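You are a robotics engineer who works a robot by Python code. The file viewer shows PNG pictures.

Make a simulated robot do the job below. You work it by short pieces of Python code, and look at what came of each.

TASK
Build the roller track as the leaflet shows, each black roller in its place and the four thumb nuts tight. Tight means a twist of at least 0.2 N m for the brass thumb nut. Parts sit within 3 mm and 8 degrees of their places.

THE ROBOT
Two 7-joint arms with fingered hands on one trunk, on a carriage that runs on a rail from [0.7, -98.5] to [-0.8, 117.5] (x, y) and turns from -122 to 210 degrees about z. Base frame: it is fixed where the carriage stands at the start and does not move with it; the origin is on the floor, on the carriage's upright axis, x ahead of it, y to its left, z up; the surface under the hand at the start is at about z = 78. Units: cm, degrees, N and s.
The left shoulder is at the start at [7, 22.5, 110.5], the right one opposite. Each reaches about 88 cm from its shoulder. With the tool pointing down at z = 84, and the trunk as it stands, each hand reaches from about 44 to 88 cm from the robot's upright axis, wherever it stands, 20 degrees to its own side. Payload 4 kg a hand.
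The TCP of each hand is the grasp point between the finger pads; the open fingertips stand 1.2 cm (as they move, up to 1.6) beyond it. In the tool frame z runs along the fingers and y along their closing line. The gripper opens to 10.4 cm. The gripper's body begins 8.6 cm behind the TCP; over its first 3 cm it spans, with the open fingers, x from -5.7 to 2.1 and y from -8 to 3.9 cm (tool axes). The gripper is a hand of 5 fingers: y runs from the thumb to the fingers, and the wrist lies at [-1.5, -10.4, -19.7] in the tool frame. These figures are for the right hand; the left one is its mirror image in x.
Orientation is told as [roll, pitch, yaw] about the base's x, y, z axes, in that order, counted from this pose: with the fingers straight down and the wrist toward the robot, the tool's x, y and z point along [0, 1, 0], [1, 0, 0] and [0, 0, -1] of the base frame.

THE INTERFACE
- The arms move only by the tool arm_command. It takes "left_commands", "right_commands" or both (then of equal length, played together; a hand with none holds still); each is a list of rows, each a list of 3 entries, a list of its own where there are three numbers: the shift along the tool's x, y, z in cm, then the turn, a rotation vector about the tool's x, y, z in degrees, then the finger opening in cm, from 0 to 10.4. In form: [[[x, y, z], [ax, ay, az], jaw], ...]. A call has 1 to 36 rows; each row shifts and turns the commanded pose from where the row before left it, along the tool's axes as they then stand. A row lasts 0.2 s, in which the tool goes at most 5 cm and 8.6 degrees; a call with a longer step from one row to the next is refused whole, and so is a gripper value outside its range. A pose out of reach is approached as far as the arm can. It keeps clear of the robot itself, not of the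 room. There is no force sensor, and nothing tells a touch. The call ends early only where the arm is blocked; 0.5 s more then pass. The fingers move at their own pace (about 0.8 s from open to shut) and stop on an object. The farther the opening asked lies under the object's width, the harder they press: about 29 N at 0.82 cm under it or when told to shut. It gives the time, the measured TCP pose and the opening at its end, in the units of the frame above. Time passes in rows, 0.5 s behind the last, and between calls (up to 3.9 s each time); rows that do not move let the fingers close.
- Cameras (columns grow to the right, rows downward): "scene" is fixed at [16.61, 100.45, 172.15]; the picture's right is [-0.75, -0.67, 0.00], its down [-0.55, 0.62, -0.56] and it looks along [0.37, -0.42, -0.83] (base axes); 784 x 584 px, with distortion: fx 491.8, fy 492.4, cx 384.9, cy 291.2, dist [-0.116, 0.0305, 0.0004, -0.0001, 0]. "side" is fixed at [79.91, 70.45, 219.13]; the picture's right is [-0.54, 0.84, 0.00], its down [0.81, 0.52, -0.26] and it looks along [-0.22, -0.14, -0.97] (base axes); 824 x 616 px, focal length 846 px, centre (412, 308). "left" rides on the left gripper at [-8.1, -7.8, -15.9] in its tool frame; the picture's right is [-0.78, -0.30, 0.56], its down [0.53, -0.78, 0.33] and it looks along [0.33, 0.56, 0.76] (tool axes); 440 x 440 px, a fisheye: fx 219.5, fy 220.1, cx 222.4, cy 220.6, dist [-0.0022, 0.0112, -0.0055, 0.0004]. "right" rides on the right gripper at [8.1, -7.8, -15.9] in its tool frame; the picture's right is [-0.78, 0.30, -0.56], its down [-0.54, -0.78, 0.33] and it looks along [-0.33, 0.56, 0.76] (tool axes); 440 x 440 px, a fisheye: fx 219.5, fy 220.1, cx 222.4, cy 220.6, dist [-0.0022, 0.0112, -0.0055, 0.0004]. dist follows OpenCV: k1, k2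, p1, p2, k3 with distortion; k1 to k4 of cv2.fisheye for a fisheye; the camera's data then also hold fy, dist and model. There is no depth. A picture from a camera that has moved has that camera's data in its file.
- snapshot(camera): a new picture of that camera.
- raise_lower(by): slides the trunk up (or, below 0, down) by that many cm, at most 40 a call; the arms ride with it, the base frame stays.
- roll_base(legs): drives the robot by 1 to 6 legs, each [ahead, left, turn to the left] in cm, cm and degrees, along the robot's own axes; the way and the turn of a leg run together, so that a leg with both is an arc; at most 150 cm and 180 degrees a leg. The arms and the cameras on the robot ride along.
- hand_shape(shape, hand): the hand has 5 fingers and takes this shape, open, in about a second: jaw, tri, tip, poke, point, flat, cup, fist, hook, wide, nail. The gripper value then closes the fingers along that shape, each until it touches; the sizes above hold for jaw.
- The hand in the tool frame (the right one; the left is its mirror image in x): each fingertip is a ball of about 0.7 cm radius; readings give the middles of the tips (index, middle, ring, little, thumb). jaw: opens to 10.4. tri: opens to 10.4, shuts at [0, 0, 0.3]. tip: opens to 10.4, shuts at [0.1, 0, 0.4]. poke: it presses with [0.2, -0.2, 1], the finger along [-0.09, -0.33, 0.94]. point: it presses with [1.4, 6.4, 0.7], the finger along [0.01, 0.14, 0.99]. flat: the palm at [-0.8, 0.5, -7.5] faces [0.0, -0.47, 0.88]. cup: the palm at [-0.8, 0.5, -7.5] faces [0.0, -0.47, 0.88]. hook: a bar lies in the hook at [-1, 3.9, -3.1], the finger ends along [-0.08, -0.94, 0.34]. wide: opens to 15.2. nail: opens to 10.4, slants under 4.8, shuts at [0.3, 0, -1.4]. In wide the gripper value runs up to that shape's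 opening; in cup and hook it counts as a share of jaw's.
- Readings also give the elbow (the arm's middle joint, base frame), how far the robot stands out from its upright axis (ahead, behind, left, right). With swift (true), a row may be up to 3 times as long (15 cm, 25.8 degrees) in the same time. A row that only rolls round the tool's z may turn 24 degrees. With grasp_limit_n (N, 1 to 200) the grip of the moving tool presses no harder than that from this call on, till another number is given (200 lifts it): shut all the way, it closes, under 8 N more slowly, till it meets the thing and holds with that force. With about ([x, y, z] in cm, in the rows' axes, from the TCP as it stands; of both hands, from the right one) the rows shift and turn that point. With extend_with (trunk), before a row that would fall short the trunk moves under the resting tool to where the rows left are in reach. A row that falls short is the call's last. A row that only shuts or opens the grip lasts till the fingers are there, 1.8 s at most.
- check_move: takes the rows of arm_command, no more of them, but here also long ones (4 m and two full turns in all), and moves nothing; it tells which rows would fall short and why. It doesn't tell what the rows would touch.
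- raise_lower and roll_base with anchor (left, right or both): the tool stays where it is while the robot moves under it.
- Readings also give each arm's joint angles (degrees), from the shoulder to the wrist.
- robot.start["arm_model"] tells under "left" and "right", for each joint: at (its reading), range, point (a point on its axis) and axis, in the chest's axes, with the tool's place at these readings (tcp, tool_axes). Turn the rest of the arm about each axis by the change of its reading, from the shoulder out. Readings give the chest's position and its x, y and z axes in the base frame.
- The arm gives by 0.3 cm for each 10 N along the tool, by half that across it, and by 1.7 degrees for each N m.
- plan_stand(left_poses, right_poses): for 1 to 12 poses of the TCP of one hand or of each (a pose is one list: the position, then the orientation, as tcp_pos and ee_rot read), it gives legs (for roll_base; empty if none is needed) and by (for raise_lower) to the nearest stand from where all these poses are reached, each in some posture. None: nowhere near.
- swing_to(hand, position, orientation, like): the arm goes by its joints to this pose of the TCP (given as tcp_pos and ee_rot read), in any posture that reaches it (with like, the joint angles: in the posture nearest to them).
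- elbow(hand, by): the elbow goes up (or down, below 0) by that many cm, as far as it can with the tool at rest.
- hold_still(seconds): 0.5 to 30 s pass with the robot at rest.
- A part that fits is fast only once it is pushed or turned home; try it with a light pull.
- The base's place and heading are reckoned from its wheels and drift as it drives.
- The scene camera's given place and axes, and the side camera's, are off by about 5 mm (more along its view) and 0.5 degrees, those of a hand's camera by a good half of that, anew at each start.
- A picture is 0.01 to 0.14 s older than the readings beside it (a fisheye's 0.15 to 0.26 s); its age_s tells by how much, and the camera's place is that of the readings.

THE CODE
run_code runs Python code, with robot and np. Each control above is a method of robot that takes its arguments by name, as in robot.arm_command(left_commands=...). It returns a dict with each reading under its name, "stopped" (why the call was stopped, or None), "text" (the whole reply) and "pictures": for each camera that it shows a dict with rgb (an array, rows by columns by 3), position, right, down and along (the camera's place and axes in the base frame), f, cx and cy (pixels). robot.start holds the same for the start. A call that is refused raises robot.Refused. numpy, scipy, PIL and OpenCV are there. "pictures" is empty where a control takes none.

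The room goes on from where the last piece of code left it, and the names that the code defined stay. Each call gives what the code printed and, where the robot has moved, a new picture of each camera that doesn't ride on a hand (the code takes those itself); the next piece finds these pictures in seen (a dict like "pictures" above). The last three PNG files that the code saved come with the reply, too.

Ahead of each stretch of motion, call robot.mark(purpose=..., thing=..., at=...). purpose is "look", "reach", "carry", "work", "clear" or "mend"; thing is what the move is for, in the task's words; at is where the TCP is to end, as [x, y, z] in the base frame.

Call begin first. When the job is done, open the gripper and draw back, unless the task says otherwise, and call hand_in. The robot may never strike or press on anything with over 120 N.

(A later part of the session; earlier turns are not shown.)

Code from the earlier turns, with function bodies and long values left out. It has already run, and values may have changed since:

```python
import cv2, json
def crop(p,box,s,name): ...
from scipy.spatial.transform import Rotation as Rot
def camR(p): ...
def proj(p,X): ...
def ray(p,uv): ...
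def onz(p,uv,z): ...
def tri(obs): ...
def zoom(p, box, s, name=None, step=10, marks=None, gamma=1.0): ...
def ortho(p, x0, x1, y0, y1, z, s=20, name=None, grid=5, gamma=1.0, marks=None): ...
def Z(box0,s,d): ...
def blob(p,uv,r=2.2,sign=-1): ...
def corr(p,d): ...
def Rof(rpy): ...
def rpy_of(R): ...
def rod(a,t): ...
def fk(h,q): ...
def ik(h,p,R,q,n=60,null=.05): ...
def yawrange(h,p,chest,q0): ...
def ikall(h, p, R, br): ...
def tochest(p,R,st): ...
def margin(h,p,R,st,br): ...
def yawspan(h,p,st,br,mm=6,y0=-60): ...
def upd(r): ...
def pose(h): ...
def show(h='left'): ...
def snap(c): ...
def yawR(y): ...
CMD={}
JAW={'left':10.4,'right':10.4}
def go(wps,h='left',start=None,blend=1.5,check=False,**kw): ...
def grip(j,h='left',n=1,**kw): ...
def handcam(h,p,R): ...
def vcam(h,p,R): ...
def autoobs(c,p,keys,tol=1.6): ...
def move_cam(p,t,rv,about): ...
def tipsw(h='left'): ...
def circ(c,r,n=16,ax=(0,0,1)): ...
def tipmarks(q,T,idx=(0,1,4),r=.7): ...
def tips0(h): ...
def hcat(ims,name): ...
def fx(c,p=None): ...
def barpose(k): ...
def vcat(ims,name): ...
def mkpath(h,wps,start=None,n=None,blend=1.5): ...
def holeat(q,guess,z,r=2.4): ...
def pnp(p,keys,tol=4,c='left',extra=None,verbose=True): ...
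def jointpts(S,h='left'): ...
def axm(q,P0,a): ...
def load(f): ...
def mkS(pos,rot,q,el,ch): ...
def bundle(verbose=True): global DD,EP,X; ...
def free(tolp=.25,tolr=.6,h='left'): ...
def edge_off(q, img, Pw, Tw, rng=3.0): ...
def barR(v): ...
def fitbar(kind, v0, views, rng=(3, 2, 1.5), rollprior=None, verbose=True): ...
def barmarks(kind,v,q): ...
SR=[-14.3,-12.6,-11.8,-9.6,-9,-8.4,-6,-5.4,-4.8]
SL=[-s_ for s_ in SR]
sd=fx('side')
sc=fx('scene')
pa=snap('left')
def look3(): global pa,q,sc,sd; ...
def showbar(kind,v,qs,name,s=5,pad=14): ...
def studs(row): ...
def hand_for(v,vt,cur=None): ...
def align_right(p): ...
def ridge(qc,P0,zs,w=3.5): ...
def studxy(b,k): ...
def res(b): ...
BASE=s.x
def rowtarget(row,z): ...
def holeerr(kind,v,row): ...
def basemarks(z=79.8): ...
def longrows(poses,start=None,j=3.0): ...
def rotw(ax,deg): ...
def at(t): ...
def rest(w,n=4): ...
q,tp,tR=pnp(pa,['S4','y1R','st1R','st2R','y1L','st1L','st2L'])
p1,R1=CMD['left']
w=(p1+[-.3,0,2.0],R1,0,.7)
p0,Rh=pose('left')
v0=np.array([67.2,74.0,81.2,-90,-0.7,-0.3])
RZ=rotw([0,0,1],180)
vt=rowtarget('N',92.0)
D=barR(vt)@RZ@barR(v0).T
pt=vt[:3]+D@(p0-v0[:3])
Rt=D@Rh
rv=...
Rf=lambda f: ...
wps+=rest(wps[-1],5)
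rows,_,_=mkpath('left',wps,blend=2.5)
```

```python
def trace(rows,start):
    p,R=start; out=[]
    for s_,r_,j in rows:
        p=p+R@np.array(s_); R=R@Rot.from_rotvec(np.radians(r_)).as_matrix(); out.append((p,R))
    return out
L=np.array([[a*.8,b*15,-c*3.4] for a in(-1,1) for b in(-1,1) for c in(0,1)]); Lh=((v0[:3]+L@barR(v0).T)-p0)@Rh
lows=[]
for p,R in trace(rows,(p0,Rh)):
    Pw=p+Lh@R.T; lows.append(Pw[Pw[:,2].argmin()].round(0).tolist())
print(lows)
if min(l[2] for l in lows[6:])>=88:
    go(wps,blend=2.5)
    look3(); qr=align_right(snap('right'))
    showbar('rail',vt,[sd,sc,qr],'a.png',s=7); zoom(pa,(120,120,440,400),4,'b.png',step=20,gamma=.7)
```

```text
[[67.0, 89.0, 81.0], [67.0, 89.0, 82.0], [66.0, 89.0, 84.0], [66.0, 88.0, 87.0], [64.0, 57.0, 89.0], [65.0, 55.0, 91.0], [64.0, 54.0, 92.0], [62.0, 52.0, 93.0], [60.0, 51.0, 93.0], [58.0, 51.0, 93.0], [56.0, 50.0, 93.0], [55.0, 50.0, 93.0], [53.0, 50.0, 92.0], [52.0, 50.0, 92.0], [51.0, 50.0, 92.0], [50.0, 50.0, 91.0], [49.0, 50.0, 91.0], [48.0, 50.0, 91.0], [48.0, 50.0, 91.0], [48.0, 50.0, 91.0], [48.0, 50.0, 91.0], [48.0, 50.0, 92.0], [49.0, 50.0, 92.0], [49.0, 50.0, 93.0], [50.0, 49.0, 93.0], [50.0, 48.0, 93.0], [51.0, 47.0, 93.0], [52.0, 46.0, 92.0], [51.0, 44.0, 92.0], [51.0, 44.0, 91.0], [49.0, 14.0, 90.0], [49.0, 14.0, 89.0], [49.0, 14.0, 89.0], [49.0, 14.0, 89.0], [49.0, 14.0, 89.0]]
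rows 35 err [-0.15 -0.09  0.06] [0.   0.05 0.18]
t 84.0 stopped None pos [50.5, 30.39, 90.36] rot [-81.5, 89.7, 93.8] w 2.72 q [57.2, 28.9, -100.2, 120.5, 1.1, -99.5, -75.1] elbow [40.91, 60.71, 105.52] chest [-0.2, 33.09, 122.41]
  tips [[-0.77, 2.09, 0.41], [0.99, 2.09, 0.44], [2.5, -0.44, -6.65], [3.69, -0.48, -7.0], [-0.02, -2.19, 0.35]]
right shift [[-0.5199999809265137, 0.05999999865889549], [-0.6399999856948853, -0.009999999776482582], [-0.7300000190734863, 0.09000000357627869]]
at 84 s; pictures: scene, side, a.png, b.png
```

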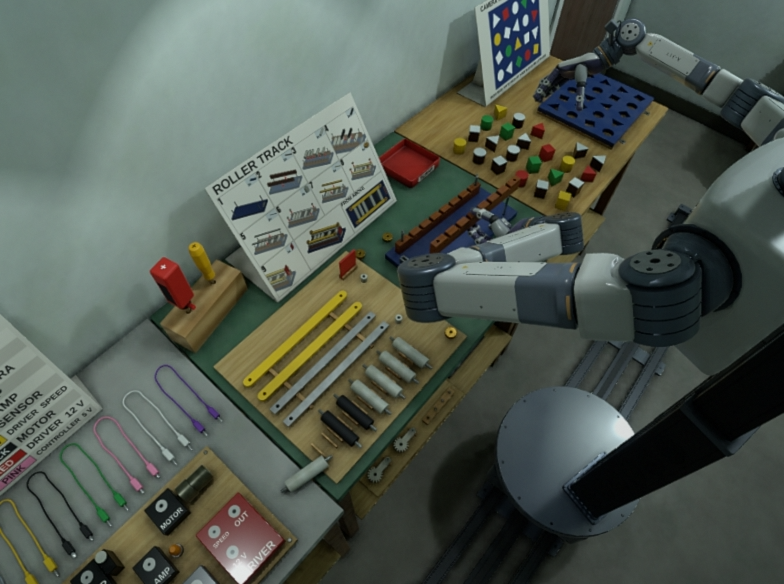

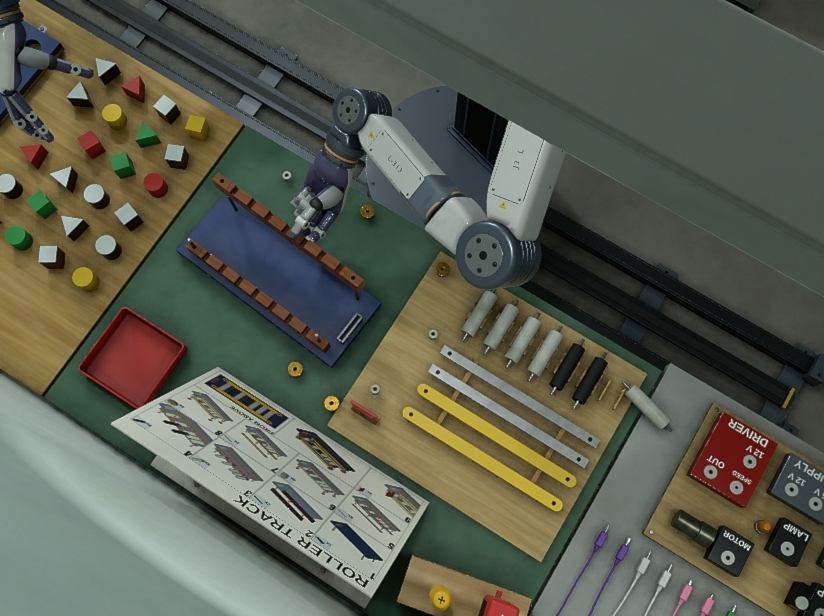

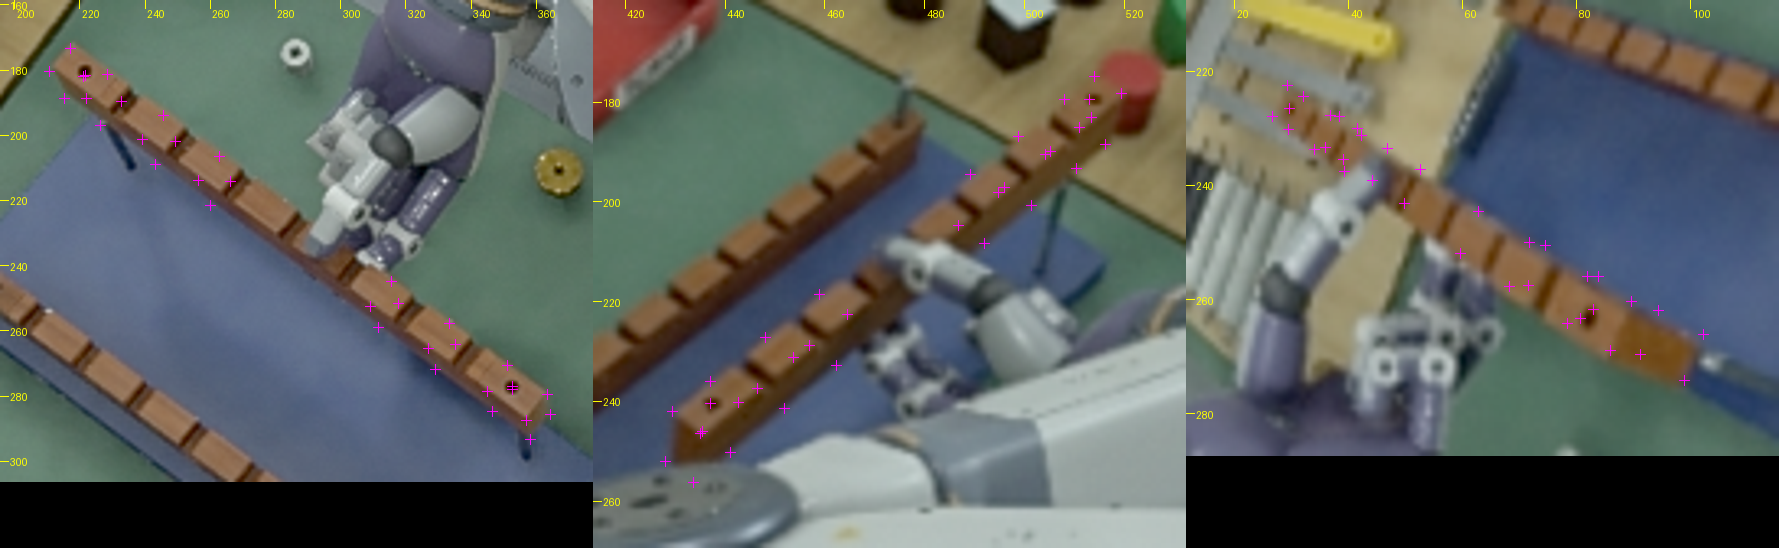

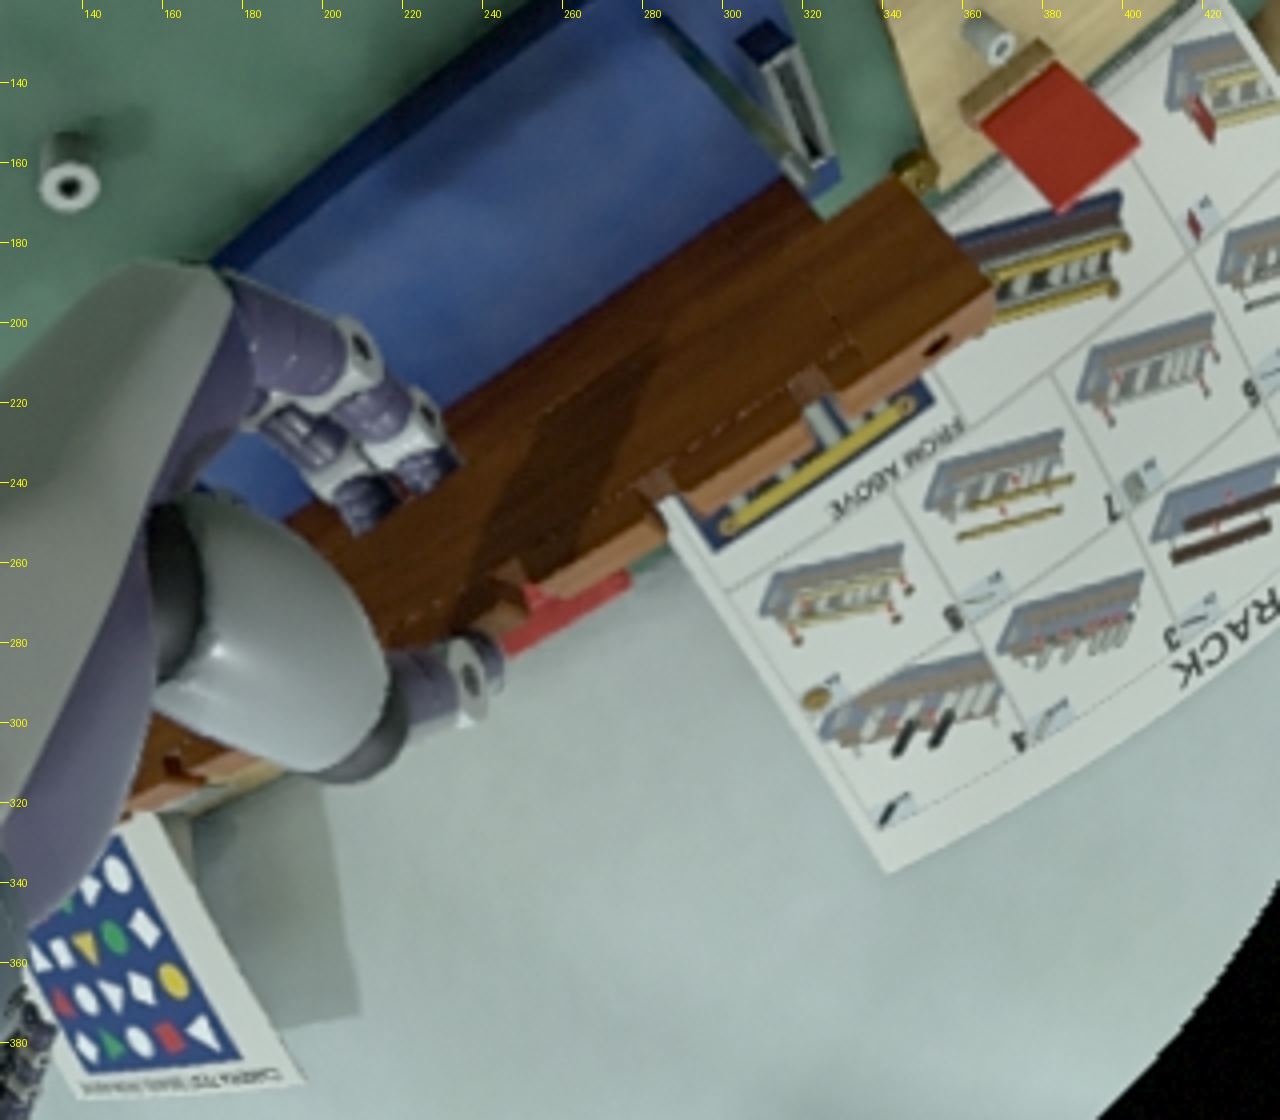

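```python
def railN(vt):
    return fitbar('rail',vt,[(sd,(1,-1),SR+SL),(sc,(1,-1),SL[3:]+SR[3:]),(qr,(-1,),SR)])
v=railN(vt); print(holeerr('rail',v,'N'))
vt=rowtarget('N',90.6); pt,Rt=hand_for(v,vt,CMD['left'])
w=(pt,Rt,0,.6,1); go([w]+rest(w,5),start=CMD['left'])
look3(); qr=align_right(snap('right')); v=railN(vt); print(holeerr('rail',v,'N'))
```

```text
bar [50.88 28.63 92.06 -0.41 -0.23 -4.77] holes res [[-0.0, -0.0], [0.0, -0.1], [-0.0, -0.3], [0.0, 0.0], [-0.1, -0.3]] edges [(17, -0.04), (18, 0.02), (12, -0.25), (11, -0.06), (8, 0.23), (6, 0.53)]
{'L': array([-0.06, -0.08, 88.64]), 'R': array([-0.24, -0.06, 88.75])}
rows 6 err [ 0.11 -0.06 -0.01] [ 0.17 -0.05 -0.1 ]
t 85.3 stopped None pos [50.9, 30.48, 88.84] rot [-61.9, 89.2, 113.5] w 2.72 q [56.3, 28.8, -100.9, 118.3, 0.4, -97.8, -74.7] elbow [40.44, 60.6, 105.13] chest [-0.2, 33.09, 122.41]
  tips [[-0.77, 2.09, 0.41], [0.99, 2.09, 0.44], [2.5, -0.44, -6.65], [3.69, -0.48, -7.0], [-0.02, -2.19, 0.35]]
right shift [[-0.3499999940395355, -0.05000000074505806], [-0.5899999737739563, -0.019999999552965164], [-0.6800000071525574, 0.07000000029802322]]
bar [51.19 28.66 90.57  0.01  0.06 -4.64] holes res [[0.0, -0.1], [0.0, -0.1], [-0.1, -0.1], [0.1, 0.0], [-0.1, -1.0]] edges [(18, 0.02), (18, 0.02), (12, -0.26), (12, -0.06), (8, 0.84), (6, 0.82)]
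{'L': array([ 0.2 , -0.03, 87.22]), 'R': array([ 0.08, -0.02, 87.19])}
at 85 s; pictures: scene, side
```

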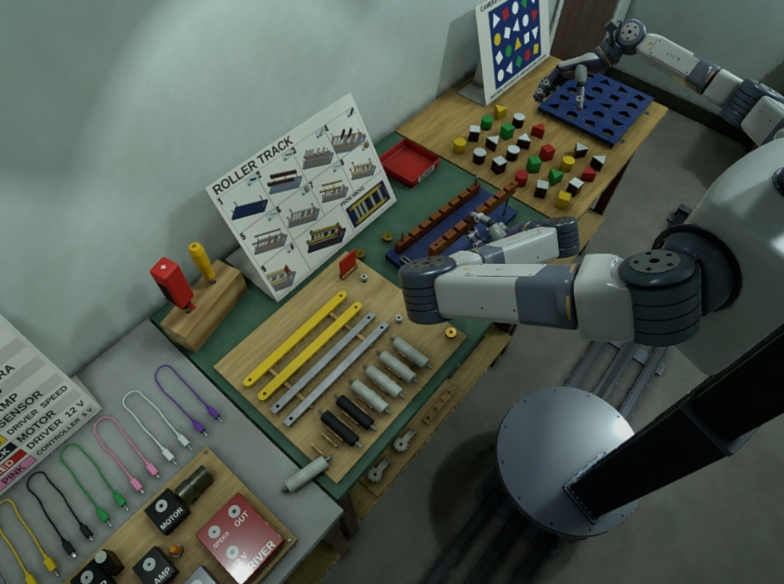

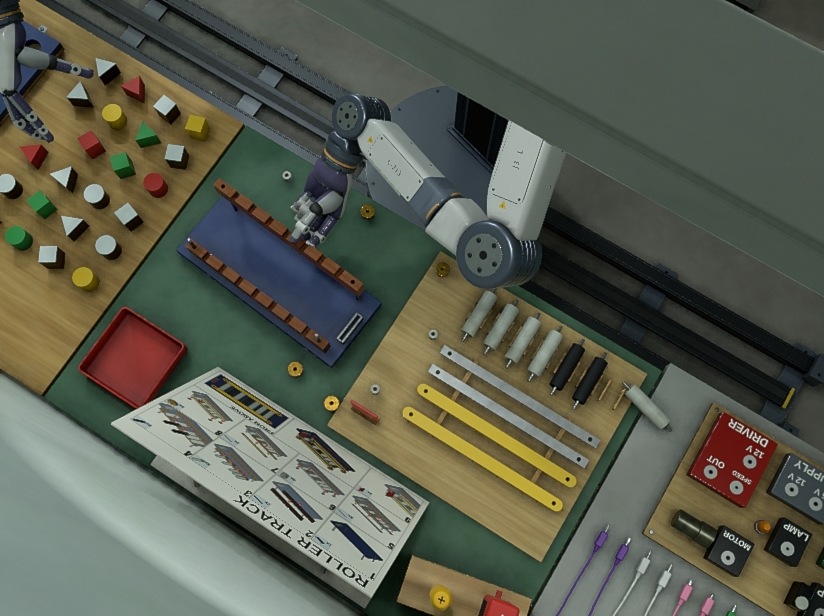

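```python
show()
print(CMD['left'][0], v)
```

```text
t 85.3 stopped None pos [50.9, 30.48, 88.84] rot [-61.9, 89.2, 113.5] w 2.72 q [56.3, 28.8, -100.9, 118.3, 0.4, -97.8, -74.7] elbow [40.44, 60.6, 105.13] chest [-0.2, 33.09, 122.41]
  tips [[-0.77, 2.09, 0.41], [0.99, 2.09, 0.44], [2.5, -0.44, -6.65], [3.69, -0.48, -7.0], [-0.02, -2.19, 0.35]]
[50.79 30.54 88.85] [51.19 28.66 90.57  0.01  0.06 -4.64]
at 85 s; pictures: none, as the robot has not moved
```

```python
look3(); qr=align_right(snap('right'))
v=railN(v); print(holeerr('rail',v,'N'))
vt=rowtarget('N',90.45); print(vt)
pt,Rt=hand_for(v,vt,CMD['left']); print(pt-CMD['left'][0],np.degrees(Rot.from_matrix(Rt@CMD['left'][1].T).as_rotvec()))
print(pose('left')[0]-CMD['left'][0])
```

```text
right shift [[-0.36000001430511475, -0.05000000074505806], [-0.5899999737739563, -0.029999999329447746], [-0.6899999976158142, 0.07999999821186066]]
bar [51.19 28.66 90.57  0.    0.05 -4.64] holes res [[0.0, -0.0], [0.0, -0.1], [-0.1, -0.1], [0.1, 0.0], [-0.1, -1.0]] edges [(18, 0.02), (18, 0.02), (12, -0.25), (12, -0.07), (8, 0.85), (6, 0.82)]
{'L': array([ 0.2 , -0.03, 87.22]), 'R': array([ 0.08, -0.02, 87.19])}
[51.05 28.69 90.45  0.    0.   -4.38]
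[-0.15  0.02 -0.12] [-0.05 -0.    0.26]
[ 0.11 -0.06 -0.01]
at 85 s; pictures: none, as the robot has not moved
```

```python
robot.mark(purpose='carry',thing='near brown rail',at=[50.7,30.55,86.5])
pt,Rt=hand_for(v,vt,CMD['left']); pt[0]+=0.02
w=(pt,Rt,None,0.5)
go([w]+rest(w,2),start=CMD['left'])
look3(); qr=align_right(snap('right'))
v=railN(vt); print(holeerr('rail',v,'N'))
```

```text
rows 3 err [ 0.06 -0.09  0.07] [ 0.21 -0.01  0.03]
t 86.5 stopped None pos [50.73, 30.48, 88.79] rot [-58.9, 89.2, 116.9] w 2.58 q [56.1, 28.4, -100.8, 118.2, 0.3, -98.3, -74.4] elbow [40.63, 60.63, 104.77] chest [-0.2, 33.08, 122.41]
  tips [[-0.9, 2.09, 0.45], [0.82, 2.12, 0.36], [2.5, -0.44, -6.65], [3.69, -0.48, -7.0], [0.11, -2.26, 0.3]]
right shift [[-0.36000001430511475, -0.029999999329447746], [-0.5799999833106995, -0.029999999329447746], [-0.6499999761581421, 0.05999999865889549]]
bar [51.09 28.57 90.38  0.8   2.85 -4.17] holes res [[0.0, -0.0], [-0.0, -0.1], [-0.0, -0.1], [0.1, 0.1], [-0.3, -0.5]] edges [(18, 0.0), (17, -0.04), (12, -0.23), (12, -0.02), (8, 0.14), (9, 0.39)]
{'L': array([-0.05,  0.05, 87.68]), 'R': array([ 0.05,  0.07, 86.34])}
at 87 s; pictures: scene, side
```

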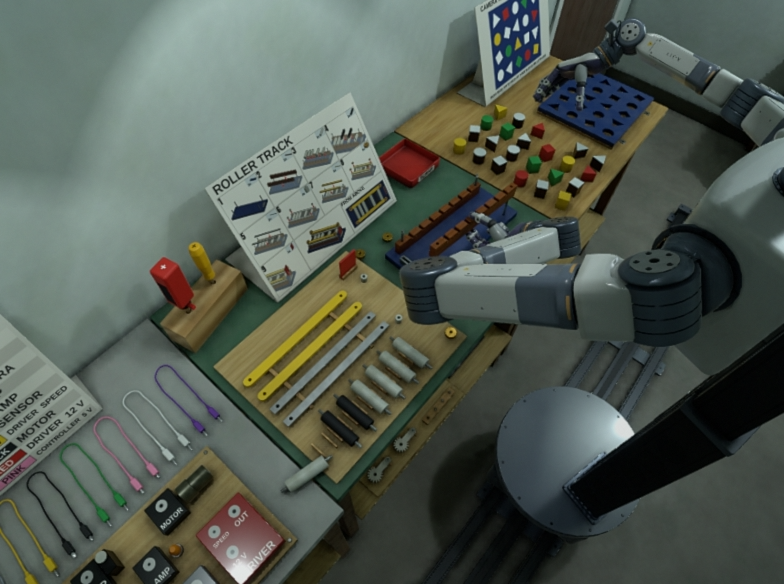

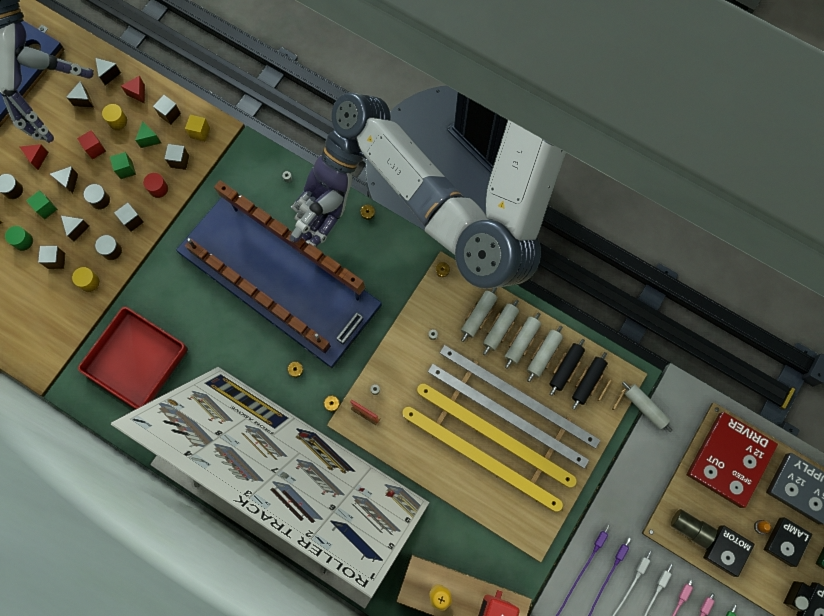

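```python
def crop(p,P,hw,s=6,gamma=1.0):
    u=proj(p,np.array(P,float)); x0=int(round(u[0]))-hw; y0=int(round(u[1]))-hw
    im=cv2.copyMakeBorder(p['rgb'],200,200,200,200,cv2.BORDER_CONSTANT)[y0+200:y0+200+2*hw,x0+200:x0+200+2*hw]
    im=cv2.resize(im,None,fx=s,fy=s,interpolation=cv2.INTER_CUBIC)
    if gamma!=1: im=(255*(im/255.)**gamma).astype(np.uint8)
    return im
from PIL import Image
def save(name,*rows):
    rr=[np.hstack(r) if isinstance(r,(list,tuple)) else r for r in rows]
    W=max(r.shape[1] for r in rr); rr=[np.pad(r,((0,0),(0,W-r.shape[1]),(0,0))) for r in rr]
    Image.fromarray(np.vstack(rr)).save(name)
NR=np.r_[studxy(BASE,'NR'),86.85]; NL=np.r_[studxy(BASE,'NL'),86.85]
save('a.png',[crop(sd,NR,25,10,.7),crop(sc,NR,25,10,.7),crop(qr,NR,25,10,.7)],[crop(sd,NL,25,10,.7),crop(sd,[51,30.5,89],25,10,.7),crop(qr,[51,30.5,89],25,10,.7)])
Image.fromarray(cv2.resize(pa['rgb'],None,fx=2,fy=2,interpolation=cv2.INTER_CUBIC)).save('b.png')
```

```text
at 87 s; pictures: a.png, b.png
```

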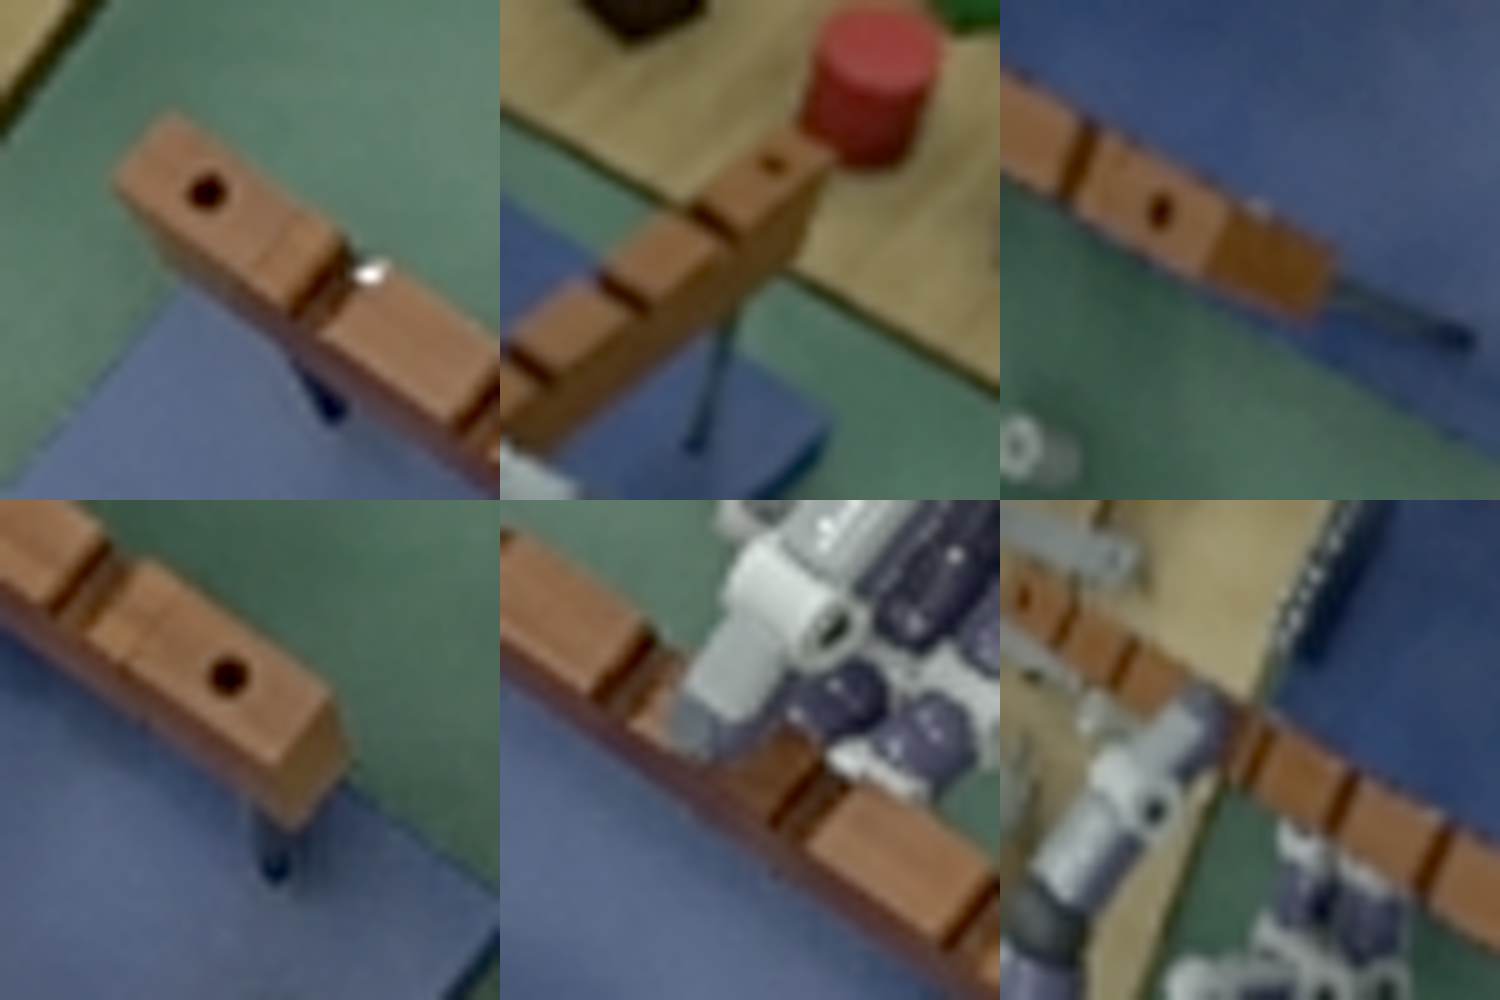

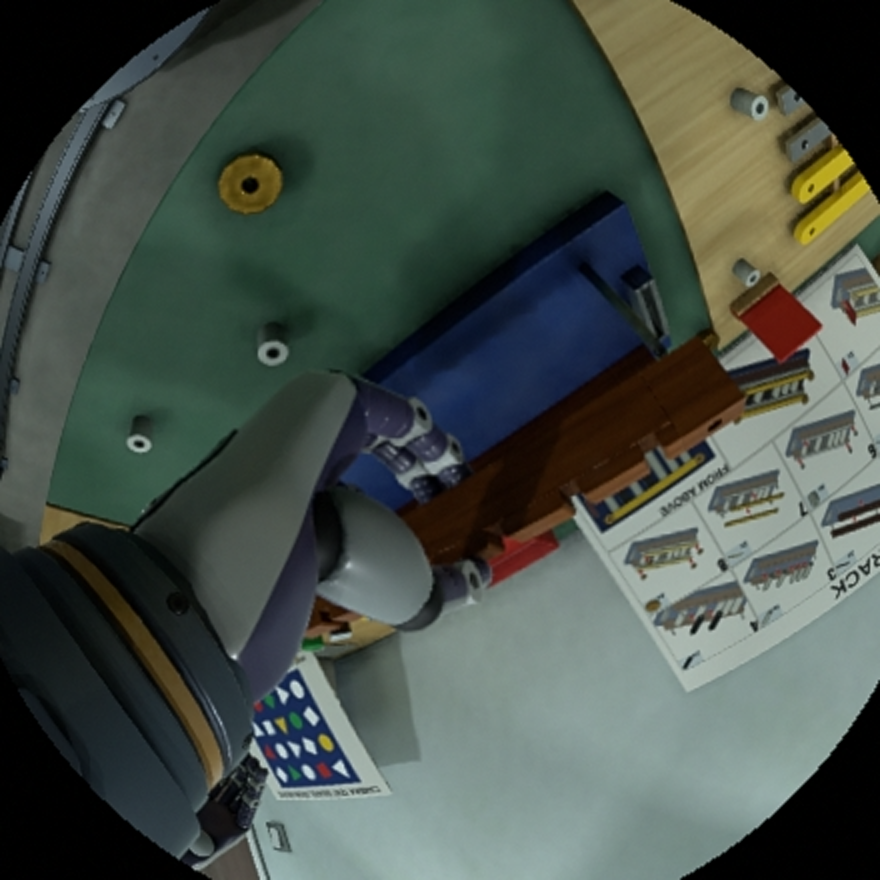

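```python
vt=np.array(v); vt[2]=89.55; vt[4]=0.3; vt[3]=0.4
# keep the bottoms of the holes where they are
b0=v[:3]+barR(v)@[0,0,-3.4]; b1=vt[:3]+barR(vt)@[0,0,-3.4]; vt[:2]+=(b0-b1)[:2]+[0.0,-0.04]
print(holeerr('rail',vt,'N'))
pt,Rt=hand_for(v,vt,CMD['left']); print(pt-CMD['left'][0])
w=(pt,Rt,None,0.25,1.0)
go([w]+rest(w,1),start=CMD['left'])
look3(); qr=align_right(snap('right'))
v=railN(vt); print(holeerr('rail',v,'N'))
```

```text
{'L': array([-0.05,  0.02, 86.25]), 'R': array([ 0.05,  0.02, 86.11])}
[-0.01  0.04 -0.91]
rows 6 err [0.03 0.02 0.07] [-0.23 -0.02  0.15]
t 88.2 stopped None pos [50.69, 30.62, 87.88] rot [90.9, 87.7, -93.2] w 2.58 q [54.8, 29.3, -101.2, 117.8, -2.2, -95.7, -71.9] elbow [40.13, 61.13, 104.61] chest [-0.18, 33.05, 122.41]
  tips [[-0.9, 2.09, 0.45], [0.82, 2.12, 0.36], [2.5, -0.44, -6.65], [3.69, -0.48, -7.0], [0.11, -2.26, 0.3]]
right shift [[-0.4399999976158142, -0.05999999865889549], [-0.6600000262260437, -0.05999999865889549], [-0.7699999809265137, 0.009999999776482582]]
bar [51.01 28.72 89.6   0.08  0.47 -4.37] holes res [[0.0, -0.1], [-0.0, 0.0], [-0.0, -0.1], [0.1, 0.0], [-0.3, -0.2]] edges [(17, 0.07), (17, 0.0), (12, -0.31), (12, -0.06), (8, -0.01), (9, 0.41)]
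{'L': array([-0.04,  0.06, 86.34]), 'R': array([-0.04,  0.06, 86.12])}
at 88 s; pictures: scene, side
```

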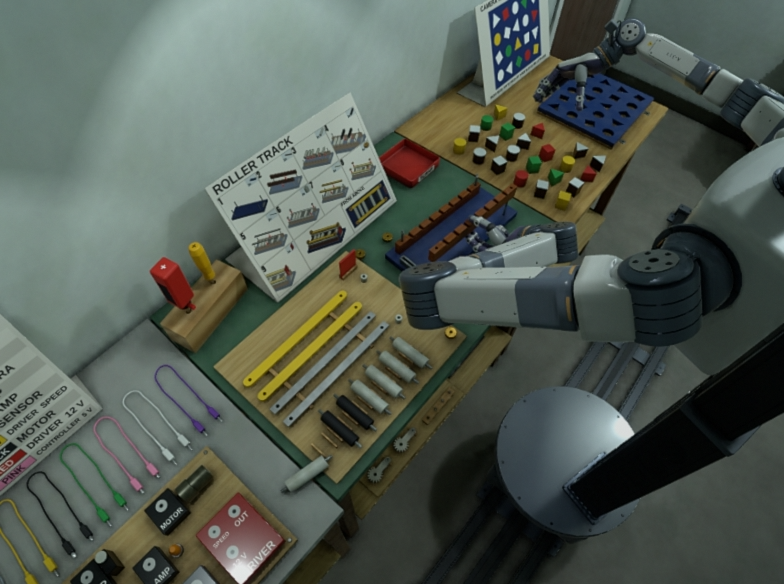

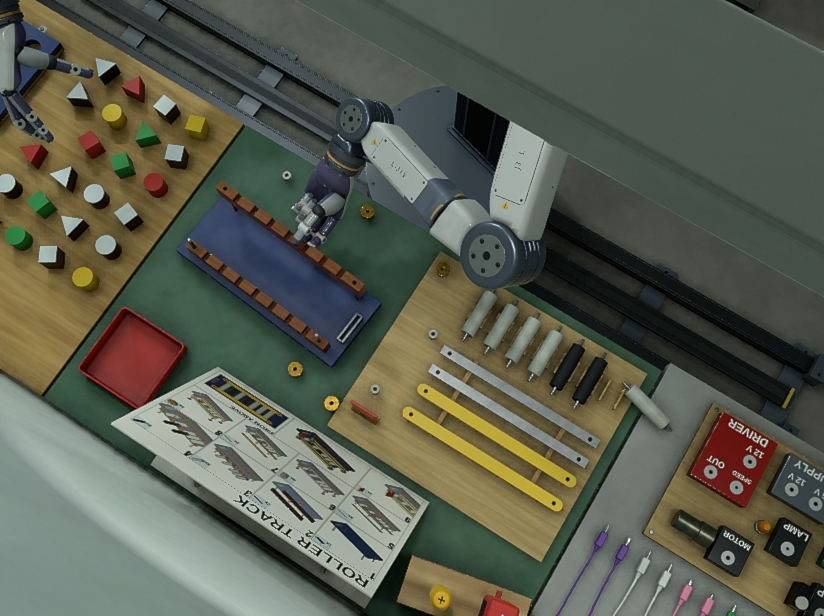

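```python
p0,R0=CMD['left']
R1=rotw([1,0,0],-0.3)@R0
p1=p0+[0.03,-0.05,0]; p1[2]=86.5
w=(p1,R1,None,0.4)
go([w],start=CMD['left'])
look3(); qr=align_right(snap('right'))
vt=np.array(v); vt[2]-=1.3; vt[4]=0
v=railN(vt); print(holeerr('rail',v,'N'))
Image.fromarray(cv2.resize(pa['rgb'],None,fx=2,fy=2,interpolation=cv2.INTER_CUBIC)).save('b.png')
```

```text
rows 5 err [ 0.04 -0.12  0.03] [-126.04    7.38  126.2 ]
t 89.7 stopped None pos [50.73, 30.43, 86.53] rot [90.1, 87.7, -94.0] w 2.67 q [53.7, 28.9, -101.8, 115.7, -3.4, -94.1, -71.0] elbow [39.91, 61.01, 103.77] chest [-0.19, 33.08, 122.41]
  tips [[-0.9, 2.09, 0.45], [0.84, 2.07, 0.41], [2.5, -0.44, -6.65], [3.69, -0.48, -7.0], [-0.05, -2.24, 0.26]]
right shift [[-0.33000001311302185, 0.0], [-0.5600000023841858, -0.03999999910593033], [-0.6299999952316284, 0.05999999865889549]]
bar [51.07 28.83 88.36  0.53 -2.86 -4.42] holes res [[-0.5, 0.7], [0.1, -0.0], [0.0, -0.2], [0.0, 0.0], [-0.4, -0.4]] edges [(18, -0.08), (16, -0.06), (12, -0.3), (12, -0.03), (8, 0.27), (9, 0.44)]
{'L': array([-0.01, -0.04, 84.32]), 'R': array([-0.03, -0.  , 85.67])}
at 90 s; pictures: scene, side, b.png
```

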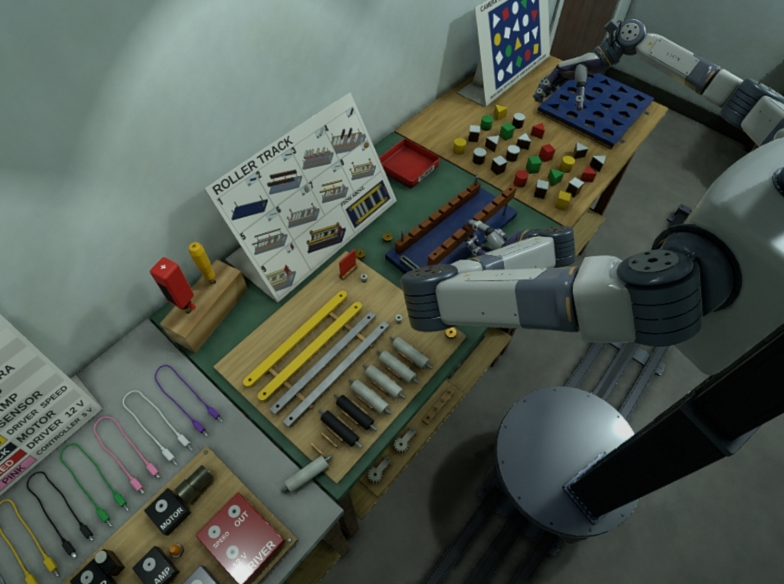

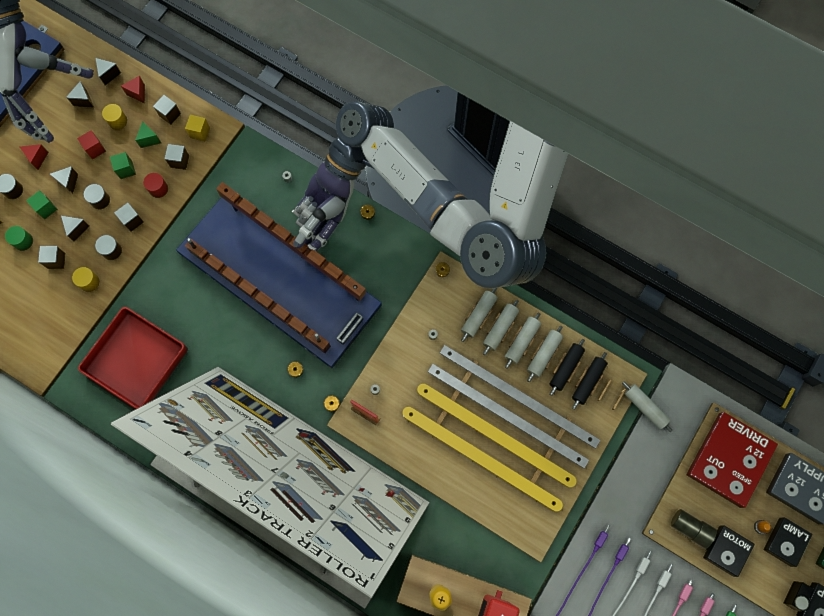

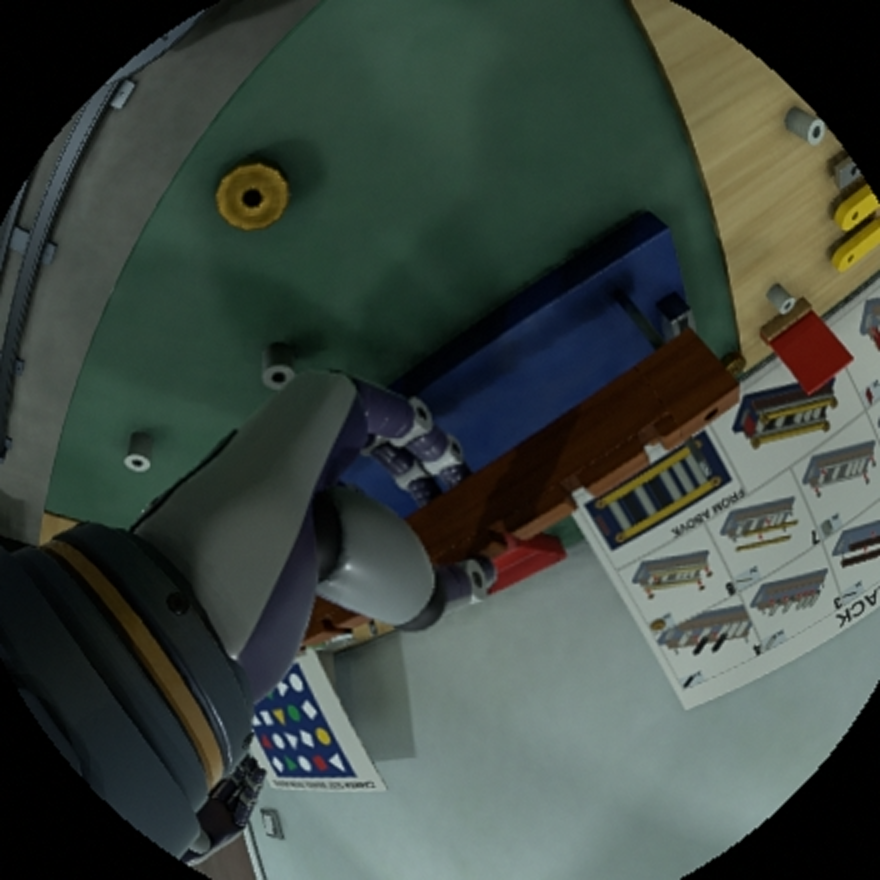

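```python
print(R0.round(3),'\n',R1.round(3),'\n',CMD['left'][1].round(3),'\n',pose('left')[1].round(3))
```

```text
[[-0.07 -0.    1.  ]
 [-1.   -0.04 -0.07]
 [ 0.04 -1.    0.  ]] 
 [[-0.07 -0.    1.  ]
 [-1.   -0.04 -0.07]
 [ 0.04 -1.    0.  ]] 
 [[-0.07 -0.    1.  ]
 [-1.   -0.04 -0.07]
 [ 0.04 -1.    0.  ]] 
 [[ 0.04  1.    0.  ]
 [ 1.   -0.04  0.03]
 [ 0.03  0.   -1.  ]]
at 90 s; pictures: none, as the robot has not moved
```

```python
R0=np.array([[0,1,0],[1,0,0],[0,0,-1.]]).T
import types,builtins
used={}
def names(co):
    s=set(co.co_names)
    for c in co.co_consts:
        if isinstance(c,types.CodeType): s|=names(c)
    return s
G=globals()
for k,f in list(G.items()):
    if isinstance(f,types.FunctionType) and f.__globals__ is G:
        for n in names(f.__code__):
            if n in G and not isinstance(G[n],(types.FunctionType,types.ModuleType,type)): used.setdefault(n,[]).append(k)
for n,u in used.items(): print(n,type(G[n]).__name__,u[:6])
print(np.degrees(Rot.from_matrix(pose('left')[1]@CMD['left'][1].T).as_rotvec()))
print([k for k,f in G.items() if isinstance(f,types.FunctionType) and f.__globals__ is G])
```

```text
T ndarray ['proj', 'ray', 'corr', 'rpy_of', 'ik', 'ikall']
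vs list ['res']
OB list ['res']
r_ ndarray ['res', 'ik', 'bundle', 'pnp', 'holeerr', 'basemarks']
R0 ndarray ['Rof', 'rpy_of']
ARM dict ['fk', 'ik']
MX ndarray ['ikall']
SW ndarray ['ikall', 'margin', 'yawspan']
RT0 ndarray ['ikall']
LO ndarray ['ikall', 'margin']
HI ndarray ['ikall', 'margin']
MY ndarray ['ikall']
ST dict ['upd', 'pose', 'show', 'tipsw', 'free']
robot Robot ['snap', 'go', 'grip', 'tips0', 'f']
JAW dict ['mkpath', 'go', 'grip', 'f']
CMD dict ['go', 'free']
pl dict ['handcam']
pr dict ['handcam']
TC dict ['vcam']
CAL dict ['autoobs', 'bundle', 'pnp', 'look3']
X dict ['autoobs', 'bundle', 'barpose', 'pnp', 'studs', 'basemarks']
EP ndarray ['bundle']
C dict ['bundle', 'fx']
SIG dict ['bundle']
ROB list ['bundle']
SH list ['bundle', 'align_right']
cams list ['bundle']
GRP list ['bundle']
DD ndarray ['bundle']
CA list ['mkS']
BAR dict ['fitbar', 'barmarks', 'holeerr']
sd dict ['look3', 'railN']
pa dict ['look3']
q dict ['look3']
sc dict ['look3', 'railN']
SGN dict ['studxy', 'basemarks']
BASE ndarray ['rowtarget', 'holeerr', 'basemarks']
p1 ndarray ['at']
tip ndarray ['at']
Rh ndarray ['Rf']
rv ndarray ['Rf']
SR list ['railN']
qr dict ['railN']
SL list ['railN']
[0.08 0.01 0.15]
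['crop', 'camR', 'proj', 'ray', 'onz', 'tri', 'zoom', 'ortho', 'Z', 'blob', 'corr', 'names', 'res', 'Rof', 'rpy_of', 'rod', 'fk', 'ik', 'yawrange', 'ikall', 'tochest', 'margin', 'yawspan', 'upd', 'pose', 'show', 'snap', 'yawR', 'mkpath', 'go', 'grip', 'handcam', 'vcam', 'autoobs', 'move_cam', 'bundle', 'tipsw', 'circ', 'tipmarks', 'tips0', 'hcat', 'fx', 'barpose', 'vcat', 'holeat', 'pnp', 'jointpts', 'axm', 'load', 'mkS', 'free', 'edge_off', 'barR', 'fitbar', 'barmarks', 'showbar', 'look3', 'studs', 'hand_for', 'align_right', 'ridge', 'studxy', 'rowtarget', 'holeerr', 'basemarks', 'longrows', 'rotw', 'at', 'rest', 'Rf', 'trace', 'railN', 'save']
at 90 s; pictures: none, as the robot has not moved
```

```python
robot.mark(purpose='clear',thing='near brown rail',at=[45.5,30.8,86.5])
grip(5.0,n=2)
look3(); qr=align_right(snap('right'))
try:
    vt=np.array(v); vt[2]-=.6; vt[4]=0
    v=railN(vt); print(holeerr('rail',v,'N'))
except Exception as e: print(e)
Image.fromarray(cv2.resize(pa['rgb'],None,fx=2,fy=2,interpolation=cv2.INTER_CUBIC)).save('b.png')
```

```text
t 91.4 stopped None pos [50.72, 30.45, 86.49] rot [89.7, 87.6, -94.6] w 5.18 q [53.7, 28.9, -101.8, 115.6, -3.4, -94.1, -71.0] elbow [39.91, 61.01, 103.77] chest [-0.2, 33.08, 122.41]
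  tips [[-0.84, 3.36, 0.4], [0.88, 3.35, 0.38], [2.52, -0.64, -5.51], [3.76, -0.75, -6.19], [-0.01, -3.27, 0.3]]
right shift [[-0.36000001430511475, -0.029999999329447746], [-0.5799999833106995, -0.009999999776482582], [-0.6499999761581421, 0.05999999865889549]]
bar [51.31 29.37 87.89  9.8   1.31 -4.28] holes res [[4.0, 2.8], [1.0, -0.0], [-2.5, -0.0], [2.7, 1.3], [2.7, -0.0]] edges [(18, -0.1), (16, 0.23), (12, -0.51), (3, 1.16), (8, -0.29), (9, 0.39)]
{'L': array([-0.33,  0.81, 84.88]), 'R': array([-0.28,  0.81, 84.26])}
at 91 s; pictures: scene, side, b.png
```

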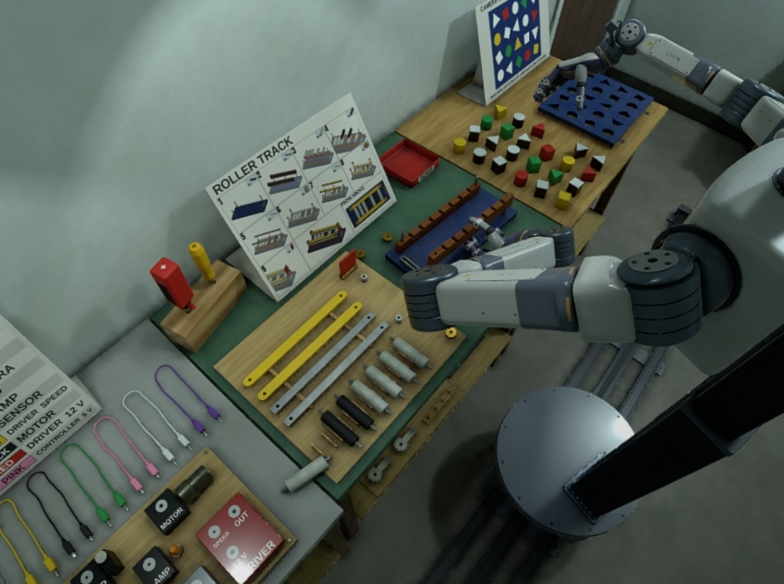

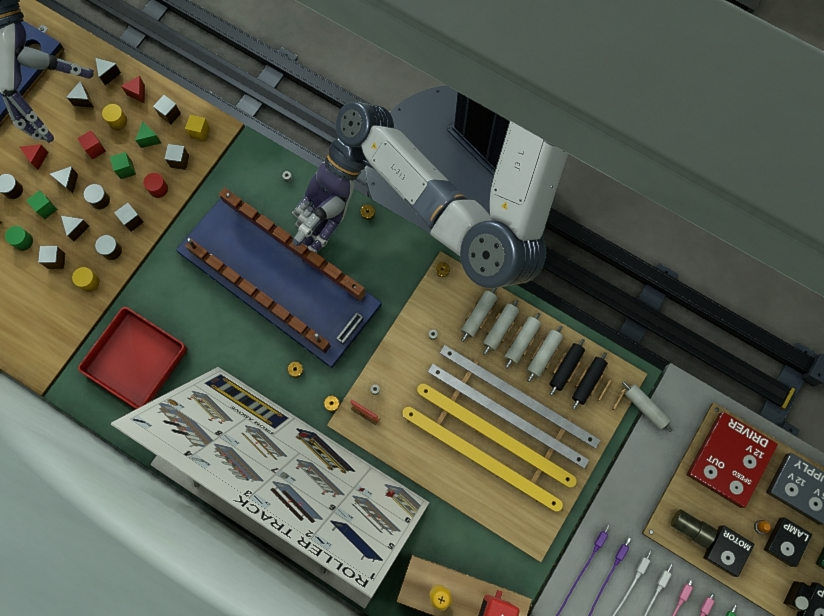

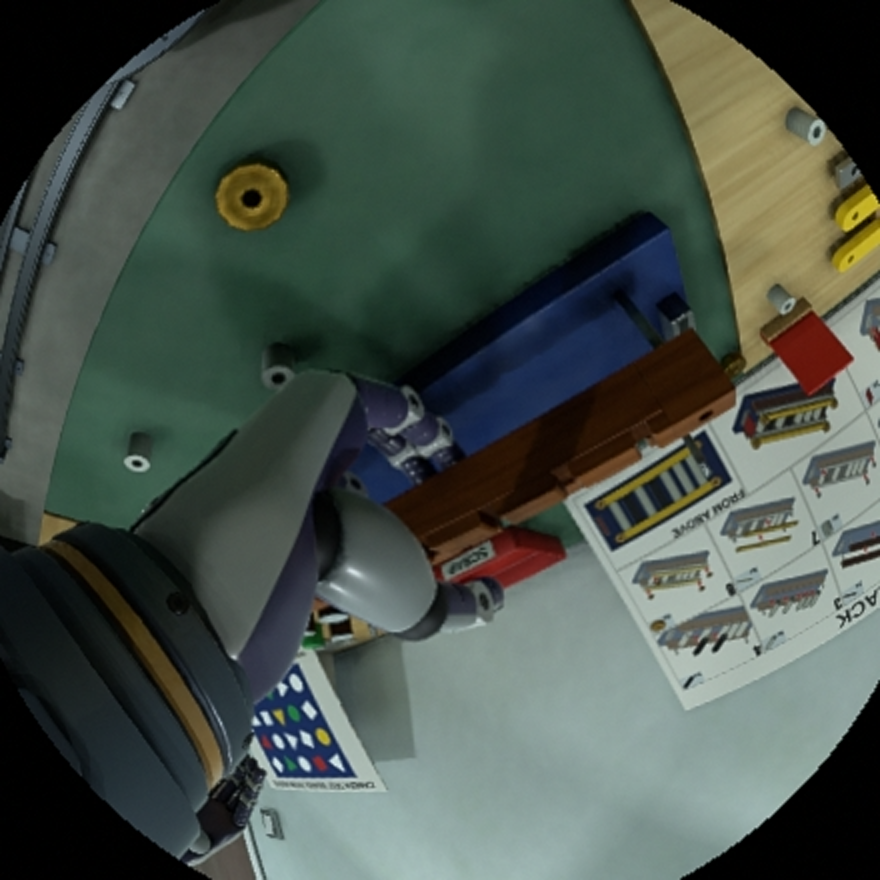

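```python
pc,Rc=CMD['left']
go([(pc+[-1.6,0.1,0],Rc,None,0.8),(pc+[-4.5,0.3,0.8],Rc,None,1.5)],start=CMD['left'])
look3(); qr=align_right(snap('right'))
Image.fromarray(cv2.resize(pa['rgb'],None,fx=2,fy=2,interpolation=cv2.INTER_CUBIC)).save('b.png')
showbar('rail',rowtarget('N',83.2),[sd,sc,qr],'a.png')
```

```text
rows 6 err [ 0.1  -0.17 -0.01] [-0.02  0.03 -0.05]
t 93.0 stopped None pos [46.29, 30.68, 87.29] rot [89.8, 87.6, -94.5] w 4.99 q [51.2, 27.5, -103.5, 121.5, -6.2, -101.8, -70.0] elbow [38.93, 60.34, 102.44] chest [-0.2, 33.08, 122.41]
  tips [[-0.9, 3.24, 0.43], [0.85, 3.2, 0.45], [2.48, -0.74, -5.62], [3.76, -0.75, -6.19], [0.02, -3.35, 0.38]]
right shift [[-0.3499999940395355, -0.07000000029802322], [-0.5400000214576721, -0.05999999865889549], [-0.5899999737739563, 0.019999999552965164]]
at 93 s; pictures: scene, side, b.png, a.png
```

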